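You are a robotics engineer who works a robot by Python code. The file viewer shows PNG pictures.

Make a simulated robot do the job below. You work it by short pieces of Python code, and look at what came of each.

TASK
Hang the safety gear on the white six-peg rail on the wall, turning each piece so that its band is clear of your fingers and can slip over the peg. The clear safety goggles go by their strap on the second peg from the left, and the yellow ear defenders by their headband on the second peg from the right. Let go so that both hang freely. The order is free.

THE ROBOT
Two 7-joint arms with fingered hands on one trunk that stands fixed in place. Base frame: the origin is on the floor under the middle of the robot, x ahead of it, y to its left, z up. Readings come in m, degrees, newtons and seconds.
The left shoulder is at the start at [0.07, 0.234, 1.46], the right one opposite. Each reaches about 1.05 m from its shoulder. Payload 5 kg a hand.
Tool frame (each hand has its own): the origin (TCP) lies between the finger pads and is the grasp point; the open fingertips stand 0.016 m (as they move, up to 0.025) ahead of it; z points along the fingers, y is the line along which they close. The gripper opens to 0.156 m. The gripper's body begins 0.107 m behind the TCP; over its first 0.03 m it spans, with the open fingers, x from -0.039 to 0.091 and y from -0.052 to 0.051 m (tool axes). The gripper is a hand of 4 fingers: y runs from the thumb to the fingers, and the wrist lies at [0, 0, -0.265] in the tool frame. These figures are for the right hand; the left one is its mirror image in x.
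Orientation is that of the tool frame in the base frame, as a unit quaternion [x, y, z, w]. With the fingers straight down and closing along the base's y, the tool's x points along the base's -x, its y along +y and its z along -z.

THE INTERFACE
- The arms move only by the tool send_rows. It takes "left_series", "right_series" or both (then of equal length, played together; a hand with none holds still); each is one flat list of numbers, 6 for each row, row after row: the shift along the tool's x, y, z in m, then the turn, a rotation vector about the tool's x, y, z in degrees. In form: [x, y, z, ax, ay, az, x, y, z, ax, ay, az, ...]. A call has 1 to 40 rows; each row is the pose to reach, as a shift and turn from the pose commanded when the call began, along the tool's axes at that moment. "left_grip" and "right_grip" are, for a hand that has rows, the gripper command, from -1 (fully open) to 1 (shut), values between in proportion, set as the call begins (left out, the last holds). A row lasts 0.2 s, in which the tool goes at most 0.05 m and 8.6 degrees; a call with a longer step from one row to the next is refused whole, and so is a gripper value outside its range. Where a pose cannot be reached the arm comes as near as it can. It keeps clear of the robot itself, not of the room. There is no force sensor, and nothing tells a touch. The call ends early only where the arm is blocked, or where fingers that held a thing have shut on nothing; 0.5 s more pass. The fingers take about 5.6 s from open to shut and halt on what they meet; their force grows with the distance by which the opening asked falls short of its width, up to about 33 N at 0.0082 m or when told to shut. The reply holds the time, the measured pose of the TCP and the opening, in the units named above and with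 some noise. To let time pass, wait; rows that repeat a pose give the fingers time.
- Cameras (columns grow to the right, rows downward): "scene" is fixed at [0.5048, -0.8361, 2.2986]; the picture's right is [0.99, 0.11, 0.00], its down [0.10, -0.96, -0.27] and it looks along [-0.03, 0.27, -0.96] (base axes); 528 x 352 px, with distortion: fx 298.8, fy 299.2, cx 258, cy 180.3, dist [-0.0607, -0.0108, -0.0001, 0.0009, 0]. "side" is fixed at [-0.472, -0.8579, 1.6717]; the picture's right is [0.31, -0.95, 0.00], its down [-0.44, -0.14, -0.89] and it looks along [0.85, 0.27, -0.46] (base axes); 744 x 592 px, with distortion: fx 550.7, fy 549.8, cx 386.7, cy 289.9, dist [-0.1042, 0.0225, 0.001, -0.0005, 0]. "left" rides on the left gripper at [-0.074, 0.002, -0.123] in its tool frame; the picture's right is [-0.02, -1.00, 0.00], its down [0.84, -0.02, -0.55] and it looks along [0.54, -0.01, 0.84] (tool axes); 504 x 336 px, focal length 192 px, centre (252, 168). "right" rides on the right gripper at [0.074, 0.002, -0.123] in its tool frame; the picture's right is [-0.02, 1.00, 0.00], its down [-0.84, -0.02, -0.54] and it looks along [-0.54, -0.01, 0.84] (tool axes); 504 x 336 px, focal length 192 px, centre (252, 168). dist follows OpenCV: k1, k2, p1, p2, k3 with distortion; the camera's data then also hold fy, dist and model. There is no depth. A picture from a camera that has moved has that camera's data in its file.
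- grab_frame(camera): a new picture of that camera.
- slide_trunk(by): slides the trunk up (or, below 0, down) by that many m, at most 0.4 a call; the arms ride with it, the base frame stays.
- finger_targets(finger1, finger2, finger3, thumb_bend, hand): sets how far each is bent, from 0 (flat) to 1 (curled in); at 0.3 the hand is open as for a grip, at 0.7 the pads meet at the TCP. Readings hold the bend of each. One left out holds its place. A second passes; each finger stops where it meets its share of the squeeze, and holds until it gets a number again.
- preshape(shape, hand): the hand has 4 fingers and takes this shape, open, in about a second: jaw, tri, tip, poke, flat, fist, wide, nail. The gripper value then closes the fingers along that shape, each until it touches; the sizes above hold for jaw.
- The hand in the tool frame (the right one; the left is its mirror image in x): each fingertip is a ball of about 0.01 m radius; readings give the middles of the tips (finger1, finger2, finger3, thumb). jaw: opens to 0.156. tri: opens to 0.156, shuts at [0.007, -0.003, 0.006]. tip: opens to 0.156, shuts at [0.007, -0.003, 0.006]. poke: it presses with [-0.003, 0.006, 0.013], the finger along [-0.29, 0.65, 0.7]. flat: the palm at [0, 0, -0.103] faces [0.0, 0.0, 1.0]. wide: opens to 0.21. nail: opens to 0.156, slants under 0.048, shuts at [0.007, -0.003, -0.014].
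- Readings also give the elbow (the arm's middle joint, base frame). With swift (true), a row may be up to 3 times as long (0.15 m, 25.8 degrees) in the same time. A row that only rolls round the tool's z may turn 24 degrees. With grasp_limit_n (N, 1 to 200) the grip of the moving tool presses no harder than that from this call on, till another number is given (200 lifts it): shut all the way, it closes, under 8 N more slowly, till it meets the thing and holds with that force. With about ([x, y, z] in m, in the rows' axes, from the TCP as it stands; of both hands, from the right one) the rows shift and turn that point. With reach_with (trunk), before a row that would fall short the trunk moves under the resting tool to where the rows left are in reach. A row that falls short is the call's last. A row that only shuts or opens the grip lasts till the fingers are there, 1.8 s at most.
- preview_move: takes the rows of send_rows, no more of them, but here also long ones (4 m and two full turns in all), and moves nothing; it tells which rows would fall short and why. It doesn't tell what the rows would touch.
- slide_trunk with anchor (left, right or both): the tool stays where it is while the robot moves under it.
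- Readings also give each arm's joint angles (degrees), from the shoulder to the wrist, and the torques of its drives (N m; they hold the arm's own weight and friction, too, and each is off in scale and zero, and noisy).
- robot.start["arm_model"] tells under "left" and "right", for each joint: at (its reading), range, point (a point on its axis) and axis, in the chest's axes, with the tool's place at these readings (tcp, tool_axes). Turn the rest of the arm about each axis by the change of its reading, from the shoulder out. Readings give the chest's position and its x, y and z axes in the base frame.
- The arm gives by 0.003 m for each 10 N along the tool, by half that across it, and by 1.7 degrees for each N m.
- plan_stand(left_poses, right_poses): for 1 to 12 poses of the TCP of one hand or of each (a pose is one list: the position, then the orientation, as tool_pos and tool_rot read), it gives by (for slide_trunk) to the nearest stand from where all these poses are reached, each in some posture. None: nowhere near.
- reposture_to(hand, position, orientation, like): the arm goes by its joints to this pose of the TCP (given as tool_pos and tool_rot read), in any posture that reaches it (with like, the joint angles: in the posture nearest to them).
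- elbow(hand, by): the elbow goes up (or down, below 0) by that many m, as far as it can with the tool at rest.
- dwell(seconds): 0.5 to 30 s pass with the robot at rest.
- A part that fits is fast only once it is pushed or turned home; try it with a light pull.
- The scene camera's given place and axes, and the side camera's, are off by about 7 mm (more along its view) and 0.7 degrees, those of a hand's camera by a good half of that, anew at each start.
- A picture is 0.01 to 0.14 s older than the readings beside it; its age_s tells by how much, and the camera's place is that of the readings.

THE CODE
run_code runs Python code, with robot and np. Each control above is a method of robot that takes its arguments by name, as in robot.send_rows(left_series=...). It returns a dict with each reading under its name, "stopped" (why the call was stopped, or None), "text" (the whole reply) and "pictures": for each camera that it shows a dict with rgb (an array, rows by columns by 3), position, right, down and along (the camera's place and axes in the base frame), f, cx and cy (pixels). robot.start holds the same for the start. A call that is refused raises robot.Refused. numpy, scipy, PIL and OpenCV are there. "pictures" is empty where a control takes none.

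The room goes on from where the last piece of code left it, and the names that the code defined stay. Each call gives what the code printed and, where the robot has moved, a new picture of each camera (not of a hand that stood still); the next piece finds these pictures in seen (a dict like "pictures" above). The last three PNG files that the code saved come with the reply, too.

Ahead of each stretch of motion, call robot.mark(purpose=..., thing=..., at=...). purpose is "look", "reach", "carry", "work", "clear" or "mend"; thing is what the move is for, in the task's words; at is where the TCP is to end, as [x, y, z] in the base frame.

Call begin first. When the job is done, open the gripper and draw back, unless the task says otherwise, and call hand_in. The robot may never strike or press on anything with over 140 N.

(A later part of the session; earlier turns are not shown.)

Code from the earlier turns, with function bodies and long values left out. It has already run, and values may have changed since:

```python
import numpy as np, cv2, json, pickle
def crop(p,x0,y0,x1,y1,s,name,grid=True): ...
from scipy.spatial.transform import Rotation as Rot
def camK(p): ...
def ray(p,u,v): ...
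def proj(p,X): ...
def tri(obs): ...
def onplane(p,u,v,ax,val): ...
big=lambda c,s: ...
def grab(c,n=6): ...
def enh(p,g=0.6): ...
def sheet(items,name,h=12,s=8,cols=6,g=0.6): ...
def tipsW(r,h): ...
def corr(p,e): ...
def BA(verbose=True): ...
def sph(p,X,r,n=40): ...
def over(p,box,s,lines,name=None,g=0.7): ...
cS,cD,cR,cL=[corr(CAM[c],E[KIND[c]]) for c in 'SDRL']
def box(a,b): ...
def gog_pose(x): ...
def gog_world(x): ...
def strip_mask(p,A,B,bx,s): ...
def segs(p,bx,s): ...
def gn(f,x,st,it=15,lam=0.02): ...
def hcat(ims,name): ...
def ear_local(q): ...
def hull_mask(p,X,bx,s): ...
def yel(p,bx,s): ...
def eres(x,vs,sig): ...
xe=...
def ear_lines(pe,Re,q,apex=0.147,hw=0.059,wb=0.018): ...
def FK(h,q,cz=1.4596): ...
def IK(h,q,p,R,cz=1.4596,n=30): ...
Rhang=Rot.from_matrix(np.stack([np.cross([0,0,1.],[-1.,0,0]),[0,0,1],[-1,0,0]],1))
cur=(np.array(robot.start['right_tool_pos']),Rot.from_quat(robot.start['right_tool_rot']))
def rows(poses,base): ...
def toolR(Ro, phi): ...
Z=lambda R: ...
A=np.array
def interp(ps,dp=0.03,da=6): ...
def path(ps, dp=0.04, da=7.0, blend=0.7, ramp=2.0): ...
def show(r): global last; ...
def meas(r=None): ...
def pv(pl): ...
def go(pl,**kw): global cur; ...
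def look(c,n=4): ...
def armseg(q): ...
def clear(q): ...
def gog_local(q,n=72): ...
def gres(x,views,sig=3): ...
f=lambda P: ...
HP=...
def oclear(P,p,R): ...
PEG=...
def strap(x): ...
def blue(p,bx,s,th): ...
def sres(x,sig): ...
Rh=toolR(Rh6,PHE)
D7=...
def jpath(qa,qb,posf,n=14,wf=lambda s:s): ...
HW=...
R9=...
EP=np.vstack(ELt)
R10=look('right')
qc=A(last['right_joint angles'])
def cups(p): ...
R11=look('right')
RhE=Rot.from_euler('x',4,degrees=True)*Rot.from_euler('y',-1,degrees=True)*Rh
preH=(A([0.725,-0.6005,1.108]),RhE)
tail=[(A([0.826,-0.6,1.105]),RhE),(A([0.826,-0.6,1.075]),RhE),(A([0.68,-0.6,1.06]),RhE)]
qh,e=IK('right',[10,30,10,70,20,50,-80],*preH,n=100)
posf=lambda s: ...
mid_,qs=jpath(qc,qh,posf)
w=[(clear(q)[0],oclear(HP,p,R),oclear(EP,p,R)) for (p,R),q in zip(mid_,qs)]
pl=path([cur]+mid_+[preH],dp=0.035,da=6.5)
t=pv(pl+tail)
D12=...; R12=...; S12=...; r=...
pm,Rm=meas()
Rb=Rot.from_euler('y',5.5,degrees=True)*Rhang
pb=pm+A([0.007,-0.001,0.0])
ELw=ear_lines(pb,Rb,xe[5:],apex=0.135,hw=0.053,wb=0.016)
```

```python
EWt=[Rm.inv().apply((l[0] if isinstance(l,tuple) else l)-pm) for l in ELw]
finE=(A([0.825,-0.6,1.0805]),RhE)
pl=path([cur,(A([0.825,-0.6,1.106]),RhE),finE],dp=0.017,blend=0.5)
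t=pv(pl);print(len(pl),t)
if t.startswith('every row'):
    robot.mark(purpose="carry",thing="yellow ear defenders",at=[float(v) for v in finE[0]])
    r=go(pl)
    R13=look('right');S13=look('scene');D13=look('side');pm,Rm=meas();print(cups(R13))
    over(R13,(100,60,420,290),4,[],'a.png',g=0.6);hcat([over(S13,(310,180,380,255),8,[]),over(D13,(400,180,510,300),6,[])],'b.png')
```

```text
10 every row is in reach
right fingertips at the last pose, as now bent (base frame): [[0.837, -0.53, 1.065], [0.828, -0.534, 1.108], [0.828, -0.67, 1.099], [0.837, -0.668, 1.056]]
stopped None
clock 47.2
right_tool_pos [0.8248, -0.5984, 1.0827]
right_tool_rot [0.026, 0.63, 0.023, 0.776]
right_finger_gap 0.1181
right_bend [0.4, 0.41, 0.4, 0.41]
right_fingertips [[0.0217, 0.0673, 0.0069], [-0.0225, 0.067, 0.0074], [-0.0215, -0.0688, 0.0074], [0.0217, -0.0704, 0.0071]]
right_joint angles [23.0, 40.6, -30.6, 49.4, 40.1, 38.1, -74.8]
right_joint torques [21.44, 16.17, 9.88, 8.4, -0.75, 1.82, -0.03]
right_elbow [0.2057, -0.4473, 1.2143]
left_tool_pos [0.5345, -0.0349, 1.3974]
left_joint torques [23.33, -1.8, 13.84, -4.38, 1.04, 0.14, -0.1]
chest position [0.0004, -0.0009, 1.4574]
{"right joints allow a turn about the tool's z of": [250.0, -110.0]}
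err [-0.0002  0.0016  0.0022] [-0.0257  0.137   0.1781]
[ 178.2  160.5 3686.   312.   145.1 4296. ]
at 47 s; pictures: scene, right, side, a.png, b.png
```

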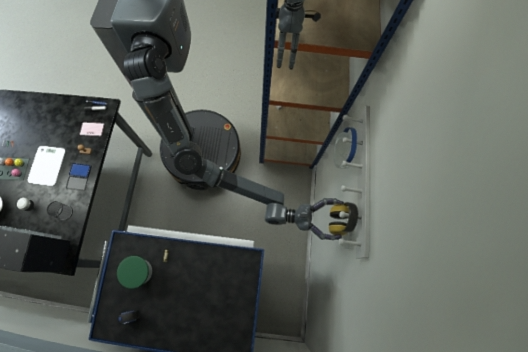

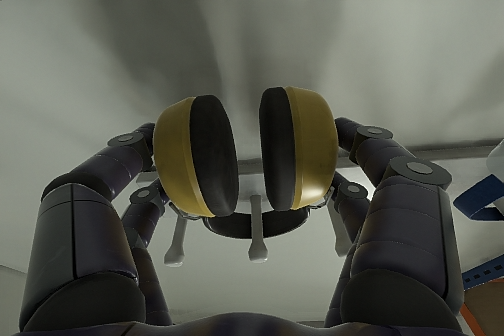

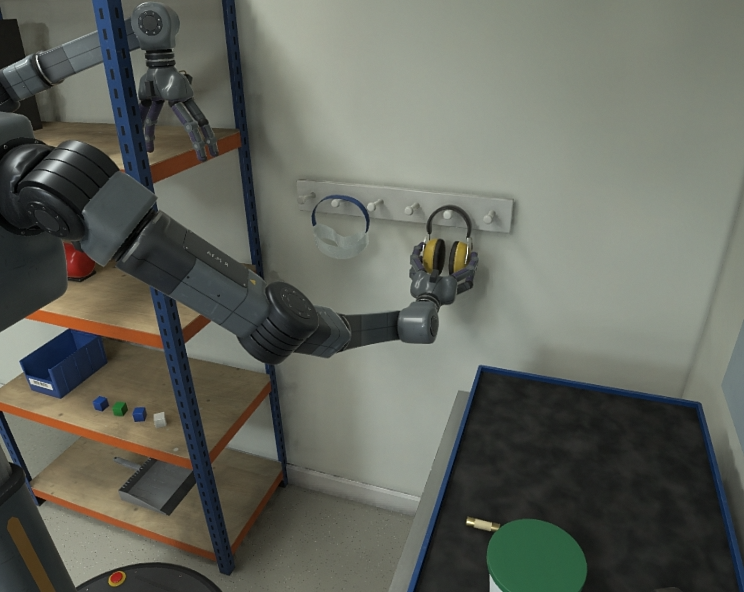

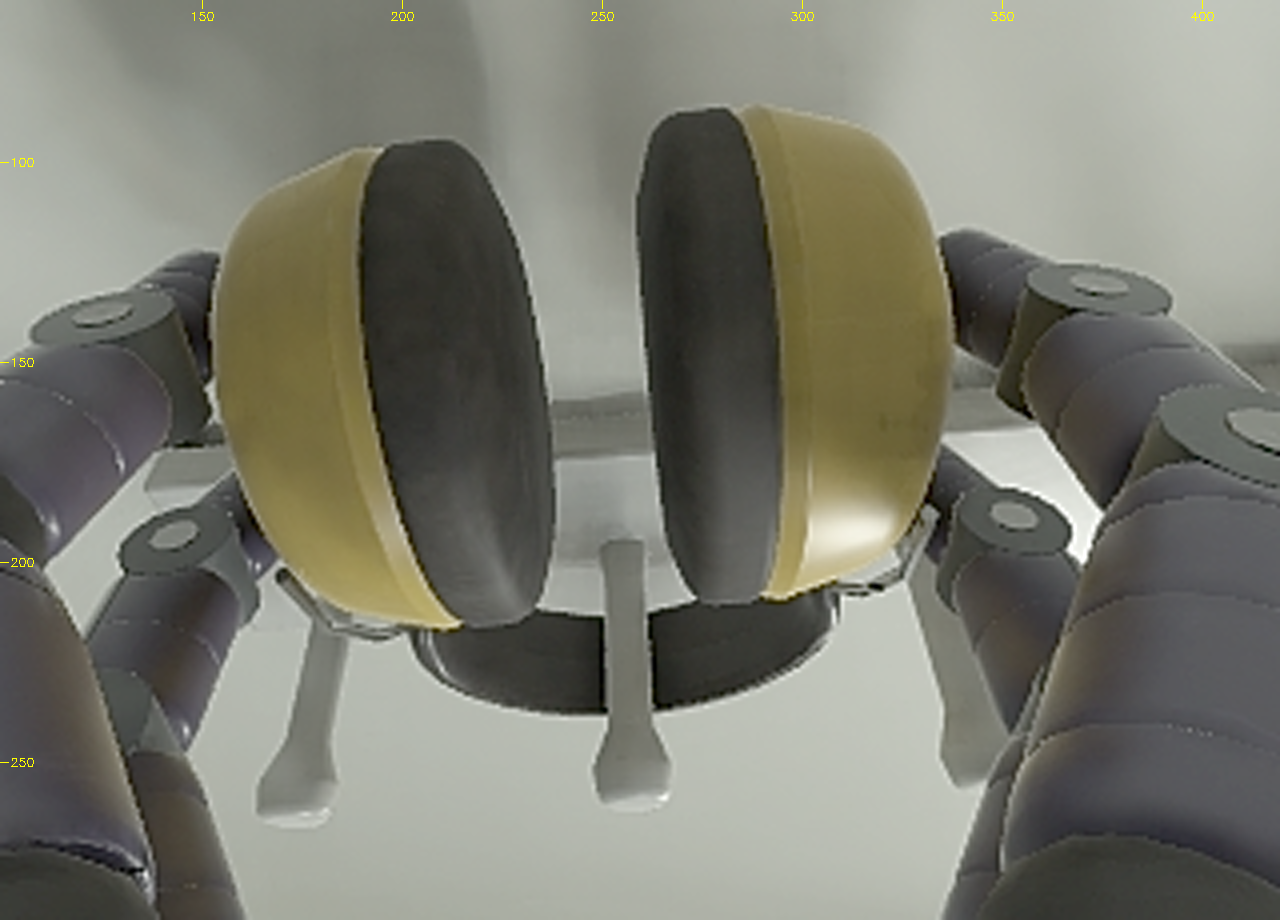

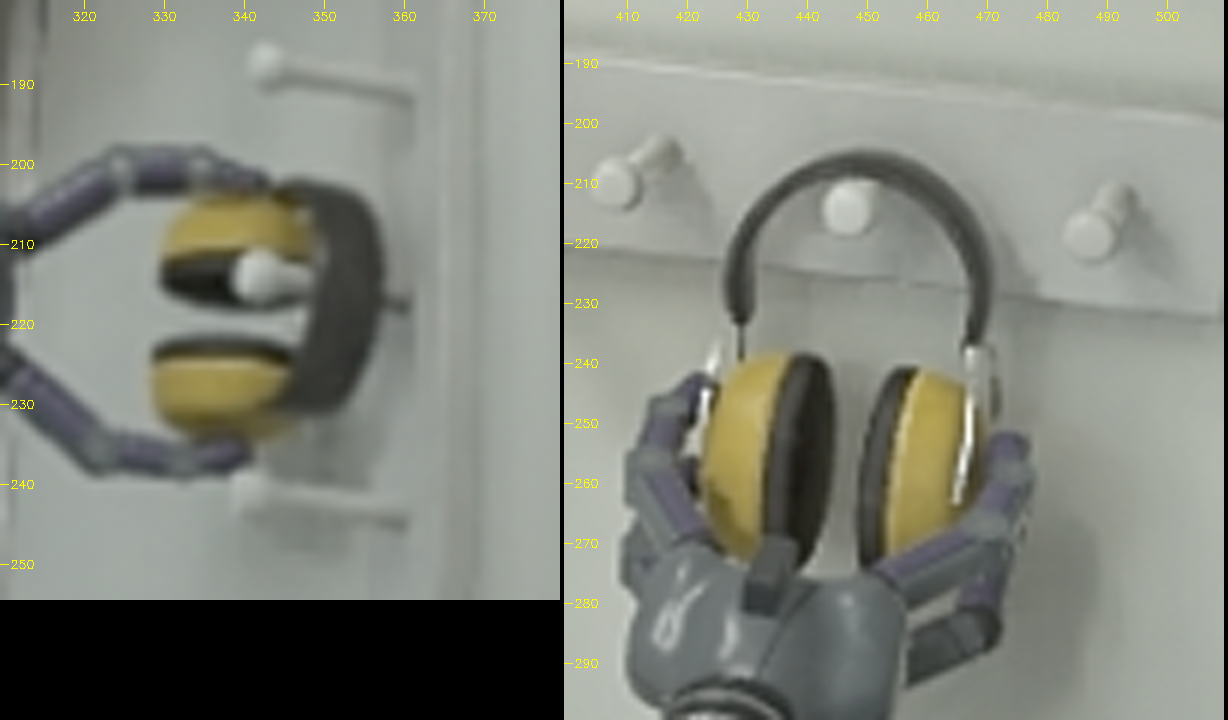

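```python
fin2=(finE[0]+A([0,-0.0007,-0.0025]),RhE)
backE=(A([0.655,-0.595,1.075]),RhE)
plb=path([fin2,backE],dp=0.03);t=pv([fin2]+plb);print(t)
q=A(last['right_joint angles']);w=[]
for p,R in plb: q,e=IK('right',q,p,R);w.append((clear(q)[0],oclear(HW,p,R)))
print([min(x) for x in zip(*w)])
if t.startswith('every row'):
    robot.mark(purpose="carry",thing="yellow ear defenders",at=[float(v) for v in fin2[0]])
    r=go([fin2])
    robot.mark(purpose="clear",thing="yellow ear defenders",at=[float(v) for v in backE[0]])
    r=go([fin2],right_grip=-0.62)
    if r['right_finger_gap']>0.15: r=go(plb)
    R14=look('right');S14=look('scene');D14=look('side')
    over(R14,(0,0,504,336),3,[],'a.png',g=0.7);hcat([over(S14,(290,100,390,265),5,[]),over(D14,(280,165,530,320),5,[])],'b.png')
```

```text
every row is in reach
right fingertips at the last pose, as now bent (base frame): [[0.667, -0.525, 1.06], [0.658, -0.529, 1.103], [0.658, -0.665, 1.093], [0.667, -0.663, 1.05]]
[(0.062, 'motor', 'cab'), (0.06, 'wall')]
stopped None
clock 47.9
right_tool_pos [0.8252, -0.5986, 1.0826]
right_tool_rot [0.026, 0.63, 0.022, 0.776]
right_finger_gap 0.1181
right_bend [0.4, 0.41, 0.4, 0.41]
right_fingertips [[0.0215, 0.0674, 0.0068], [-0.0225, 0.067, 0.0074], [-0.0215, -0.0688, 0.0074], [0.0217, -0.0704, 0.0071]]
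right_joint angles [23.4, 40.4, -30.9, 48.8, 40.0, 38.4, -74.6]
right_joint torques [19.19, 14.63, 8.82, 6.83, -0.7, 0.95, -0.07]
right_elbow [0.2073, -0.4472, 1.2149]
left_tool_pos [0.5346, -0.0343, 1.3988]
left_joint torques [24.24, -1.55, 12.94, -3.27, 1.05, 0.03, -0.17]
chest position [0.0003, -0.001, 1.4583]
{"right joints allow a turn about the tool's z of": [250.0, -110.0]}
err [0.0002 0.0021 0.0046] [-0.0978  0.1401  0.0891]
stopped None
clock 49.5
right_tool_pos [0.8259, -0.5993, 1.0787]
right_tool_rot [0.025, 0.63, 0.023, 0.776]
right_finger_gap 0.1696
right_bend [0.25, 0.25, 0.25, 0.2]
right_fingertips [[0.0213, 0.0942, 0.0027], [-0.0218, 0.0943, 0.0029], [-0.0224, -0.0945, 0.0015], [0.0219, -0.0948, 0.0023]]
right_joint angles [23.4, 40.4, -31.0, 48.6, 40.0, 38.5, -74.5]
right_joint torques [21.32, 15.51, 8.4, 8.13, -0.87, 1.56, 0.05]
right_elbow [0.2053, -0.4479, 1.2135]
left_tool_pos [0.5346, -0.0345, 1.3988]
left_joint torques [23.91, -1.73, 14.09, -3.97, 1.1, 0.01, -0.02]
chest position [0.0003, -0.0012, 1.4583]
{"right joints allow a turn about the tool's z of": [250.0, -110.0]}
err [0.0009 0.0014 0.0007] [-0.1147  0.1345  0.2502]
stopped None
clock 51.6
right_tool_pos [0.6554, -0.5947, 1.0762]
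right_tool_rot [0.027, 0.629, 0.023, 0.777]
right_finger_gap 0.1697
right_bend [0.25, 0.25, 0.25, 0.2]
right_fingertips [[0.0213, 0.0942, 0.0027], [-0.0218, 0.0943, 0.0029], [-0.0224, -0.0945, 0.0015], [0.0219, -0.0948, 0.0023]]
right_joint angles [-18.3, 48.2, -5.3, 84.6, 49.0, 37.8, -86.2]
right_joint torques [10.44, 16.28, 11.97, 8.15, -1.02, 1.52, 0.0]
right_elbow [0.0239, -0.4906, 1.2258]
left_tool_pos [0.5348, -0.0347, 1.399]
left_joint torques [23.15, -0.32, 14.48, -3.64, 0.93, 0.01, 0.06]
chest position [0.0005, -0.0014, 1.4585]
{"right joints allow a turn about the tool's z of": [270.0, -140.0]}
err [0.0004 0.0003 0.0012] [ 0.0627 -0.0215  0.1004]
at 52 s; pictures: scene, right, side, a.png, b.png
```

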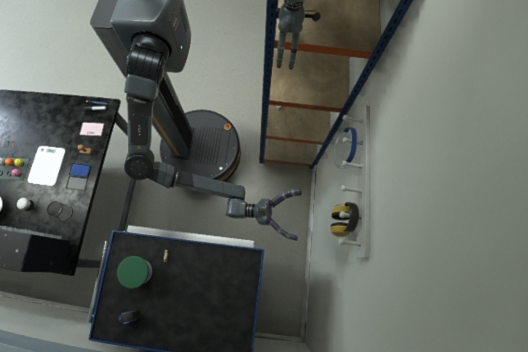

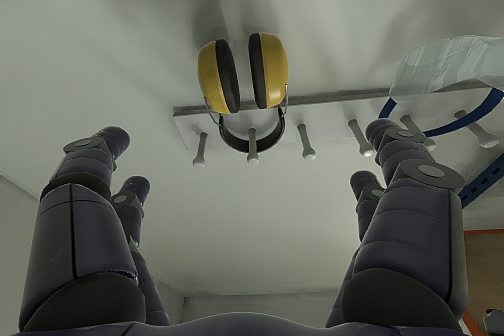

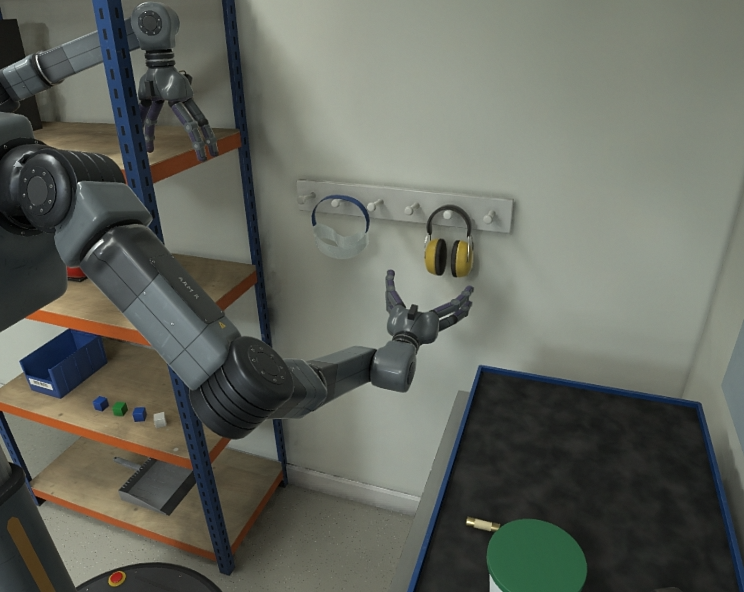

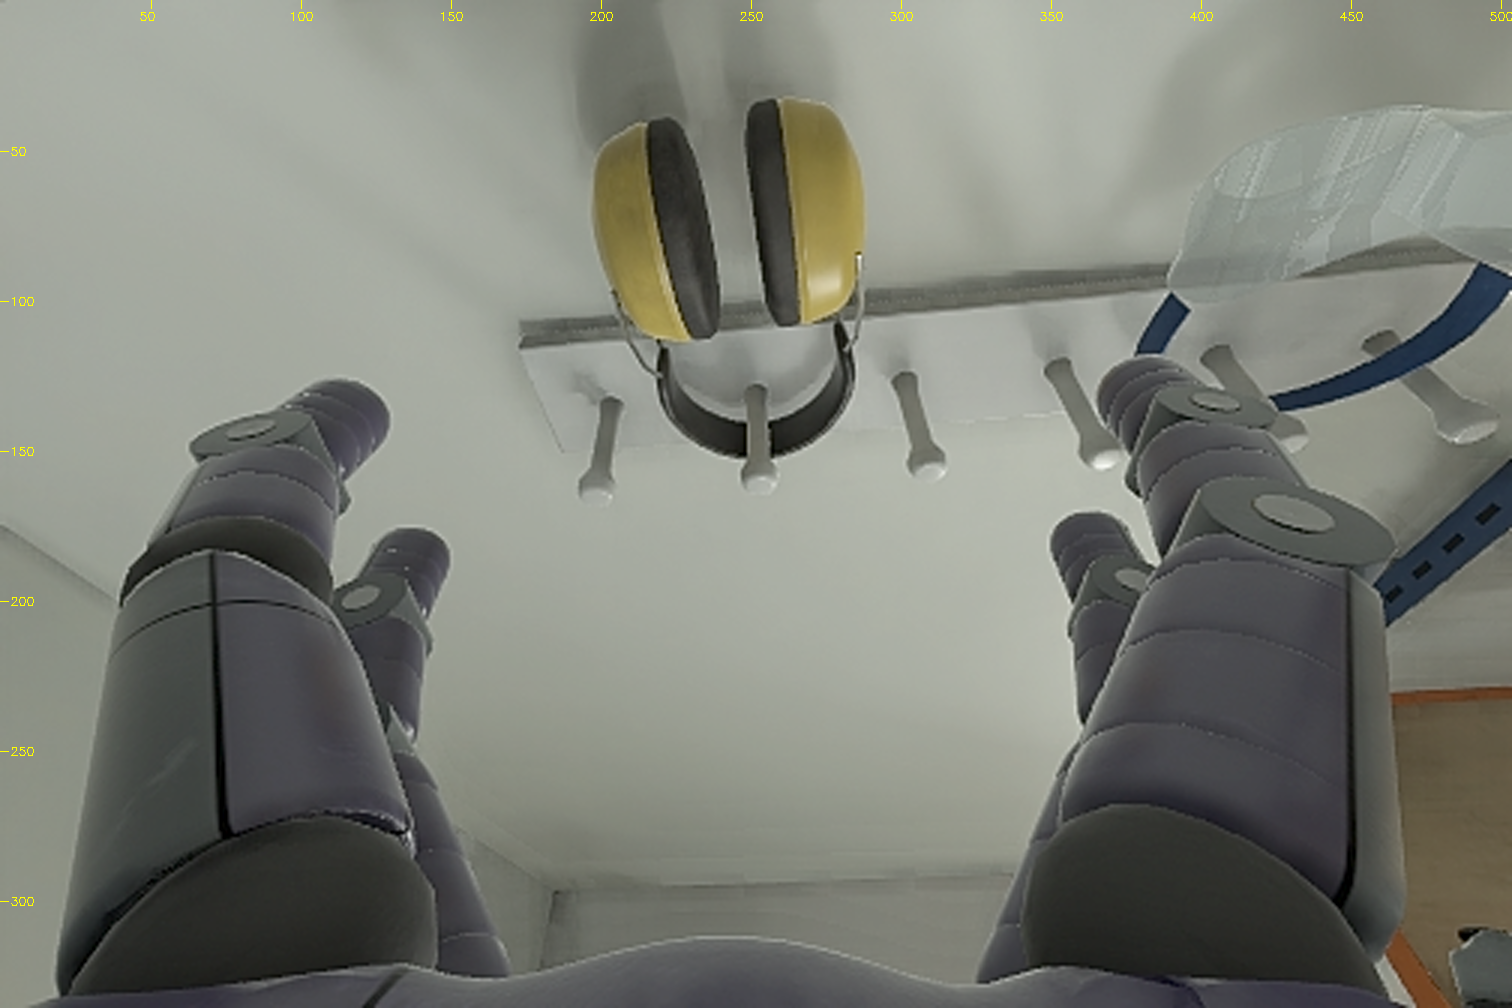

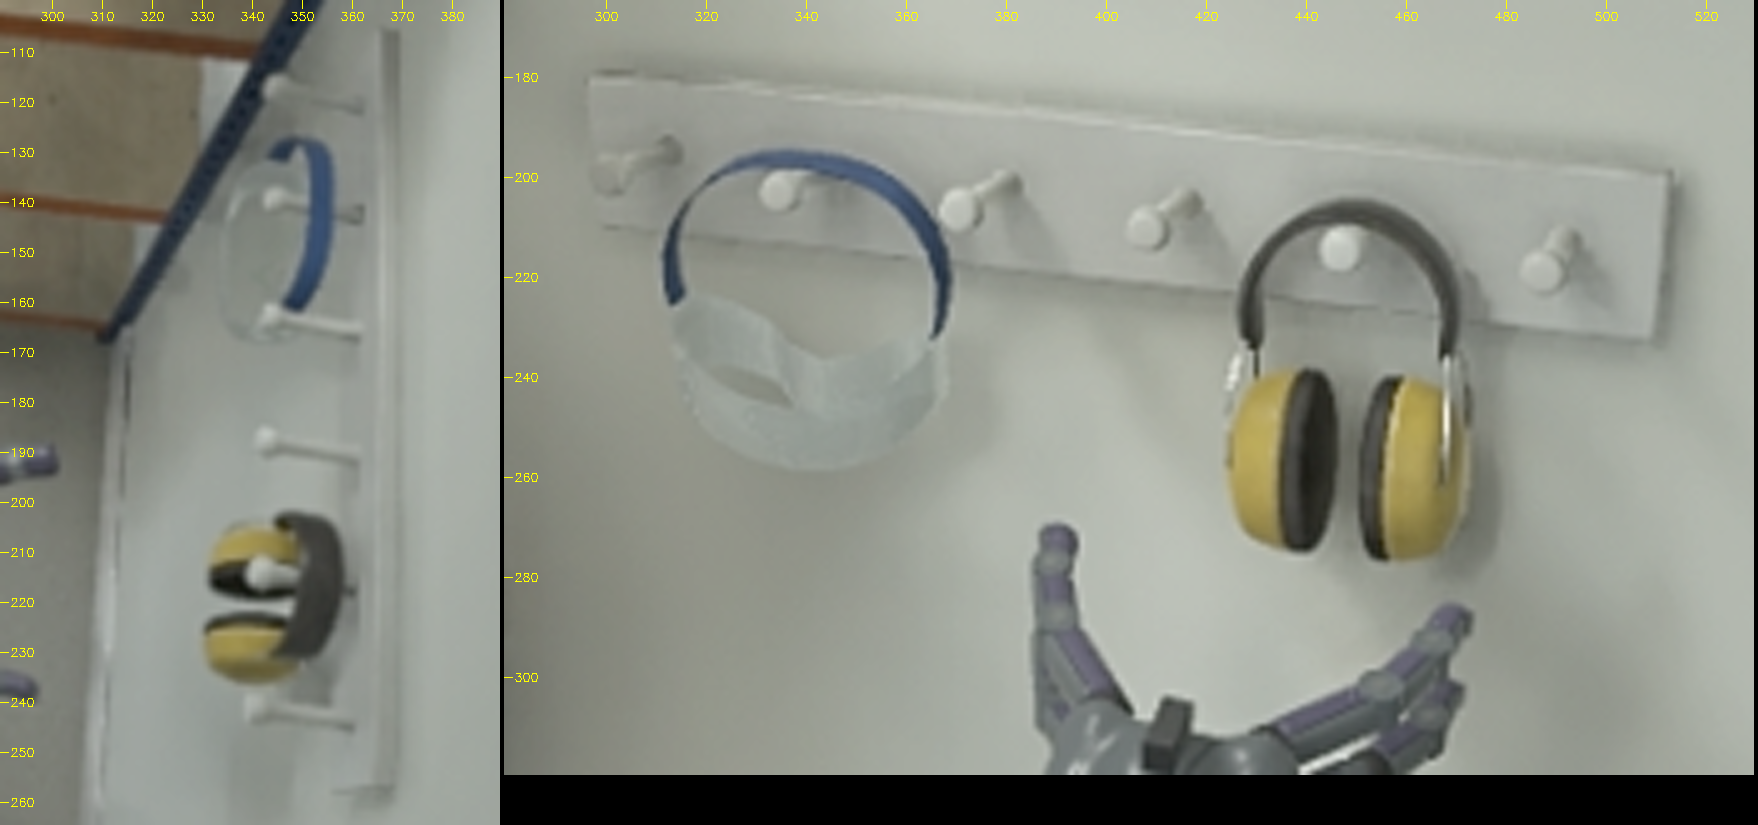

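```python
r=robot.dwell(seconds=1.5)
R15=look('right');S15=look('scene');D15=look('side')
print(cups(R14),cups(seen['right']),cups(R15))
d=lambda a,b:np.clip(np.abs(a['rgb'].astype(int)-b['rgb'].astype(int))*3,0,255).astype(np.uint8)
hcat([d(S15,cS),d(D15,cD)],'a.png');hcat([d(R15,R14),d(D15,D7)[150:330,270:540]],'b.png')
```

```text
[ 211.1   79.7 1258.   274.1   68.9 1584. ] [ 211.1   79.5 1268.   274.1   68.9 1593. ] [ 210.8   79.6 1262.   273.9   68.6 1599. ]
at 53 s; pictures: scene, side, a.png, b.png
```

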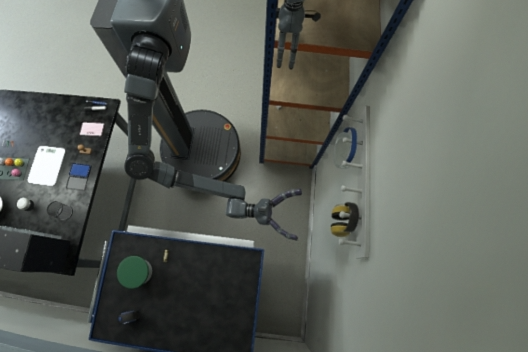

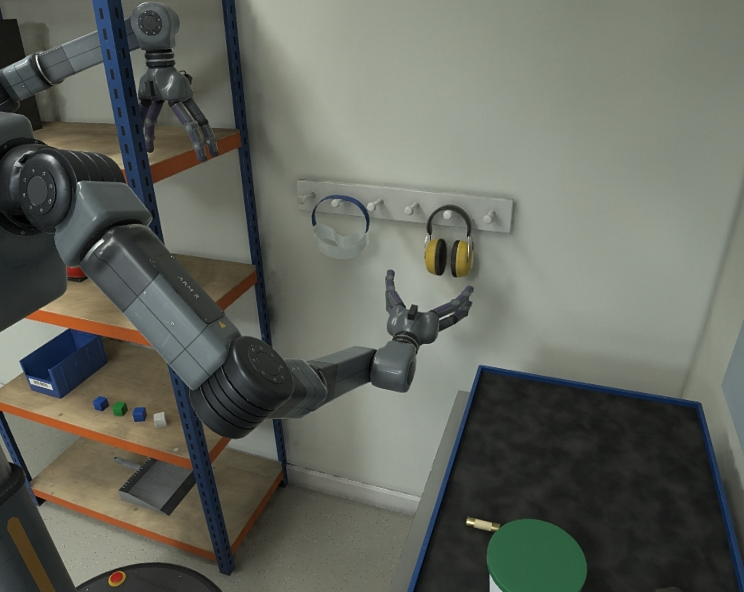

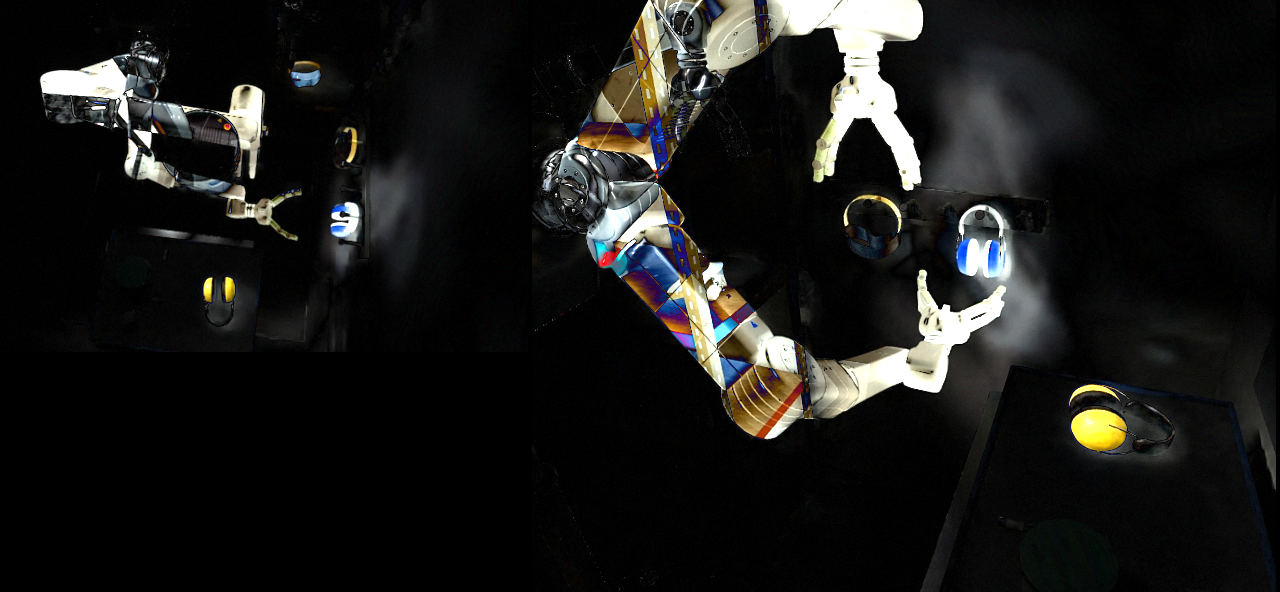

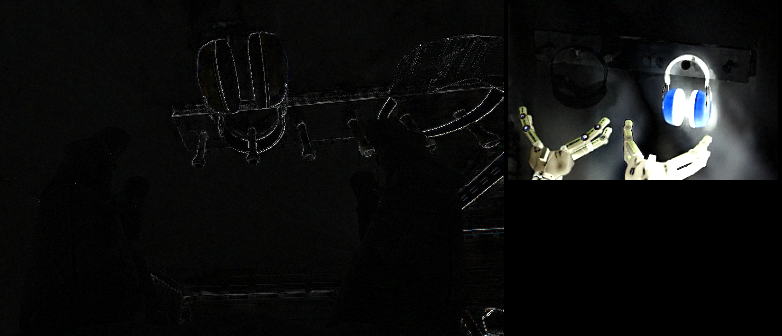

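Request:
hand_in()

```text
Handed in.
```

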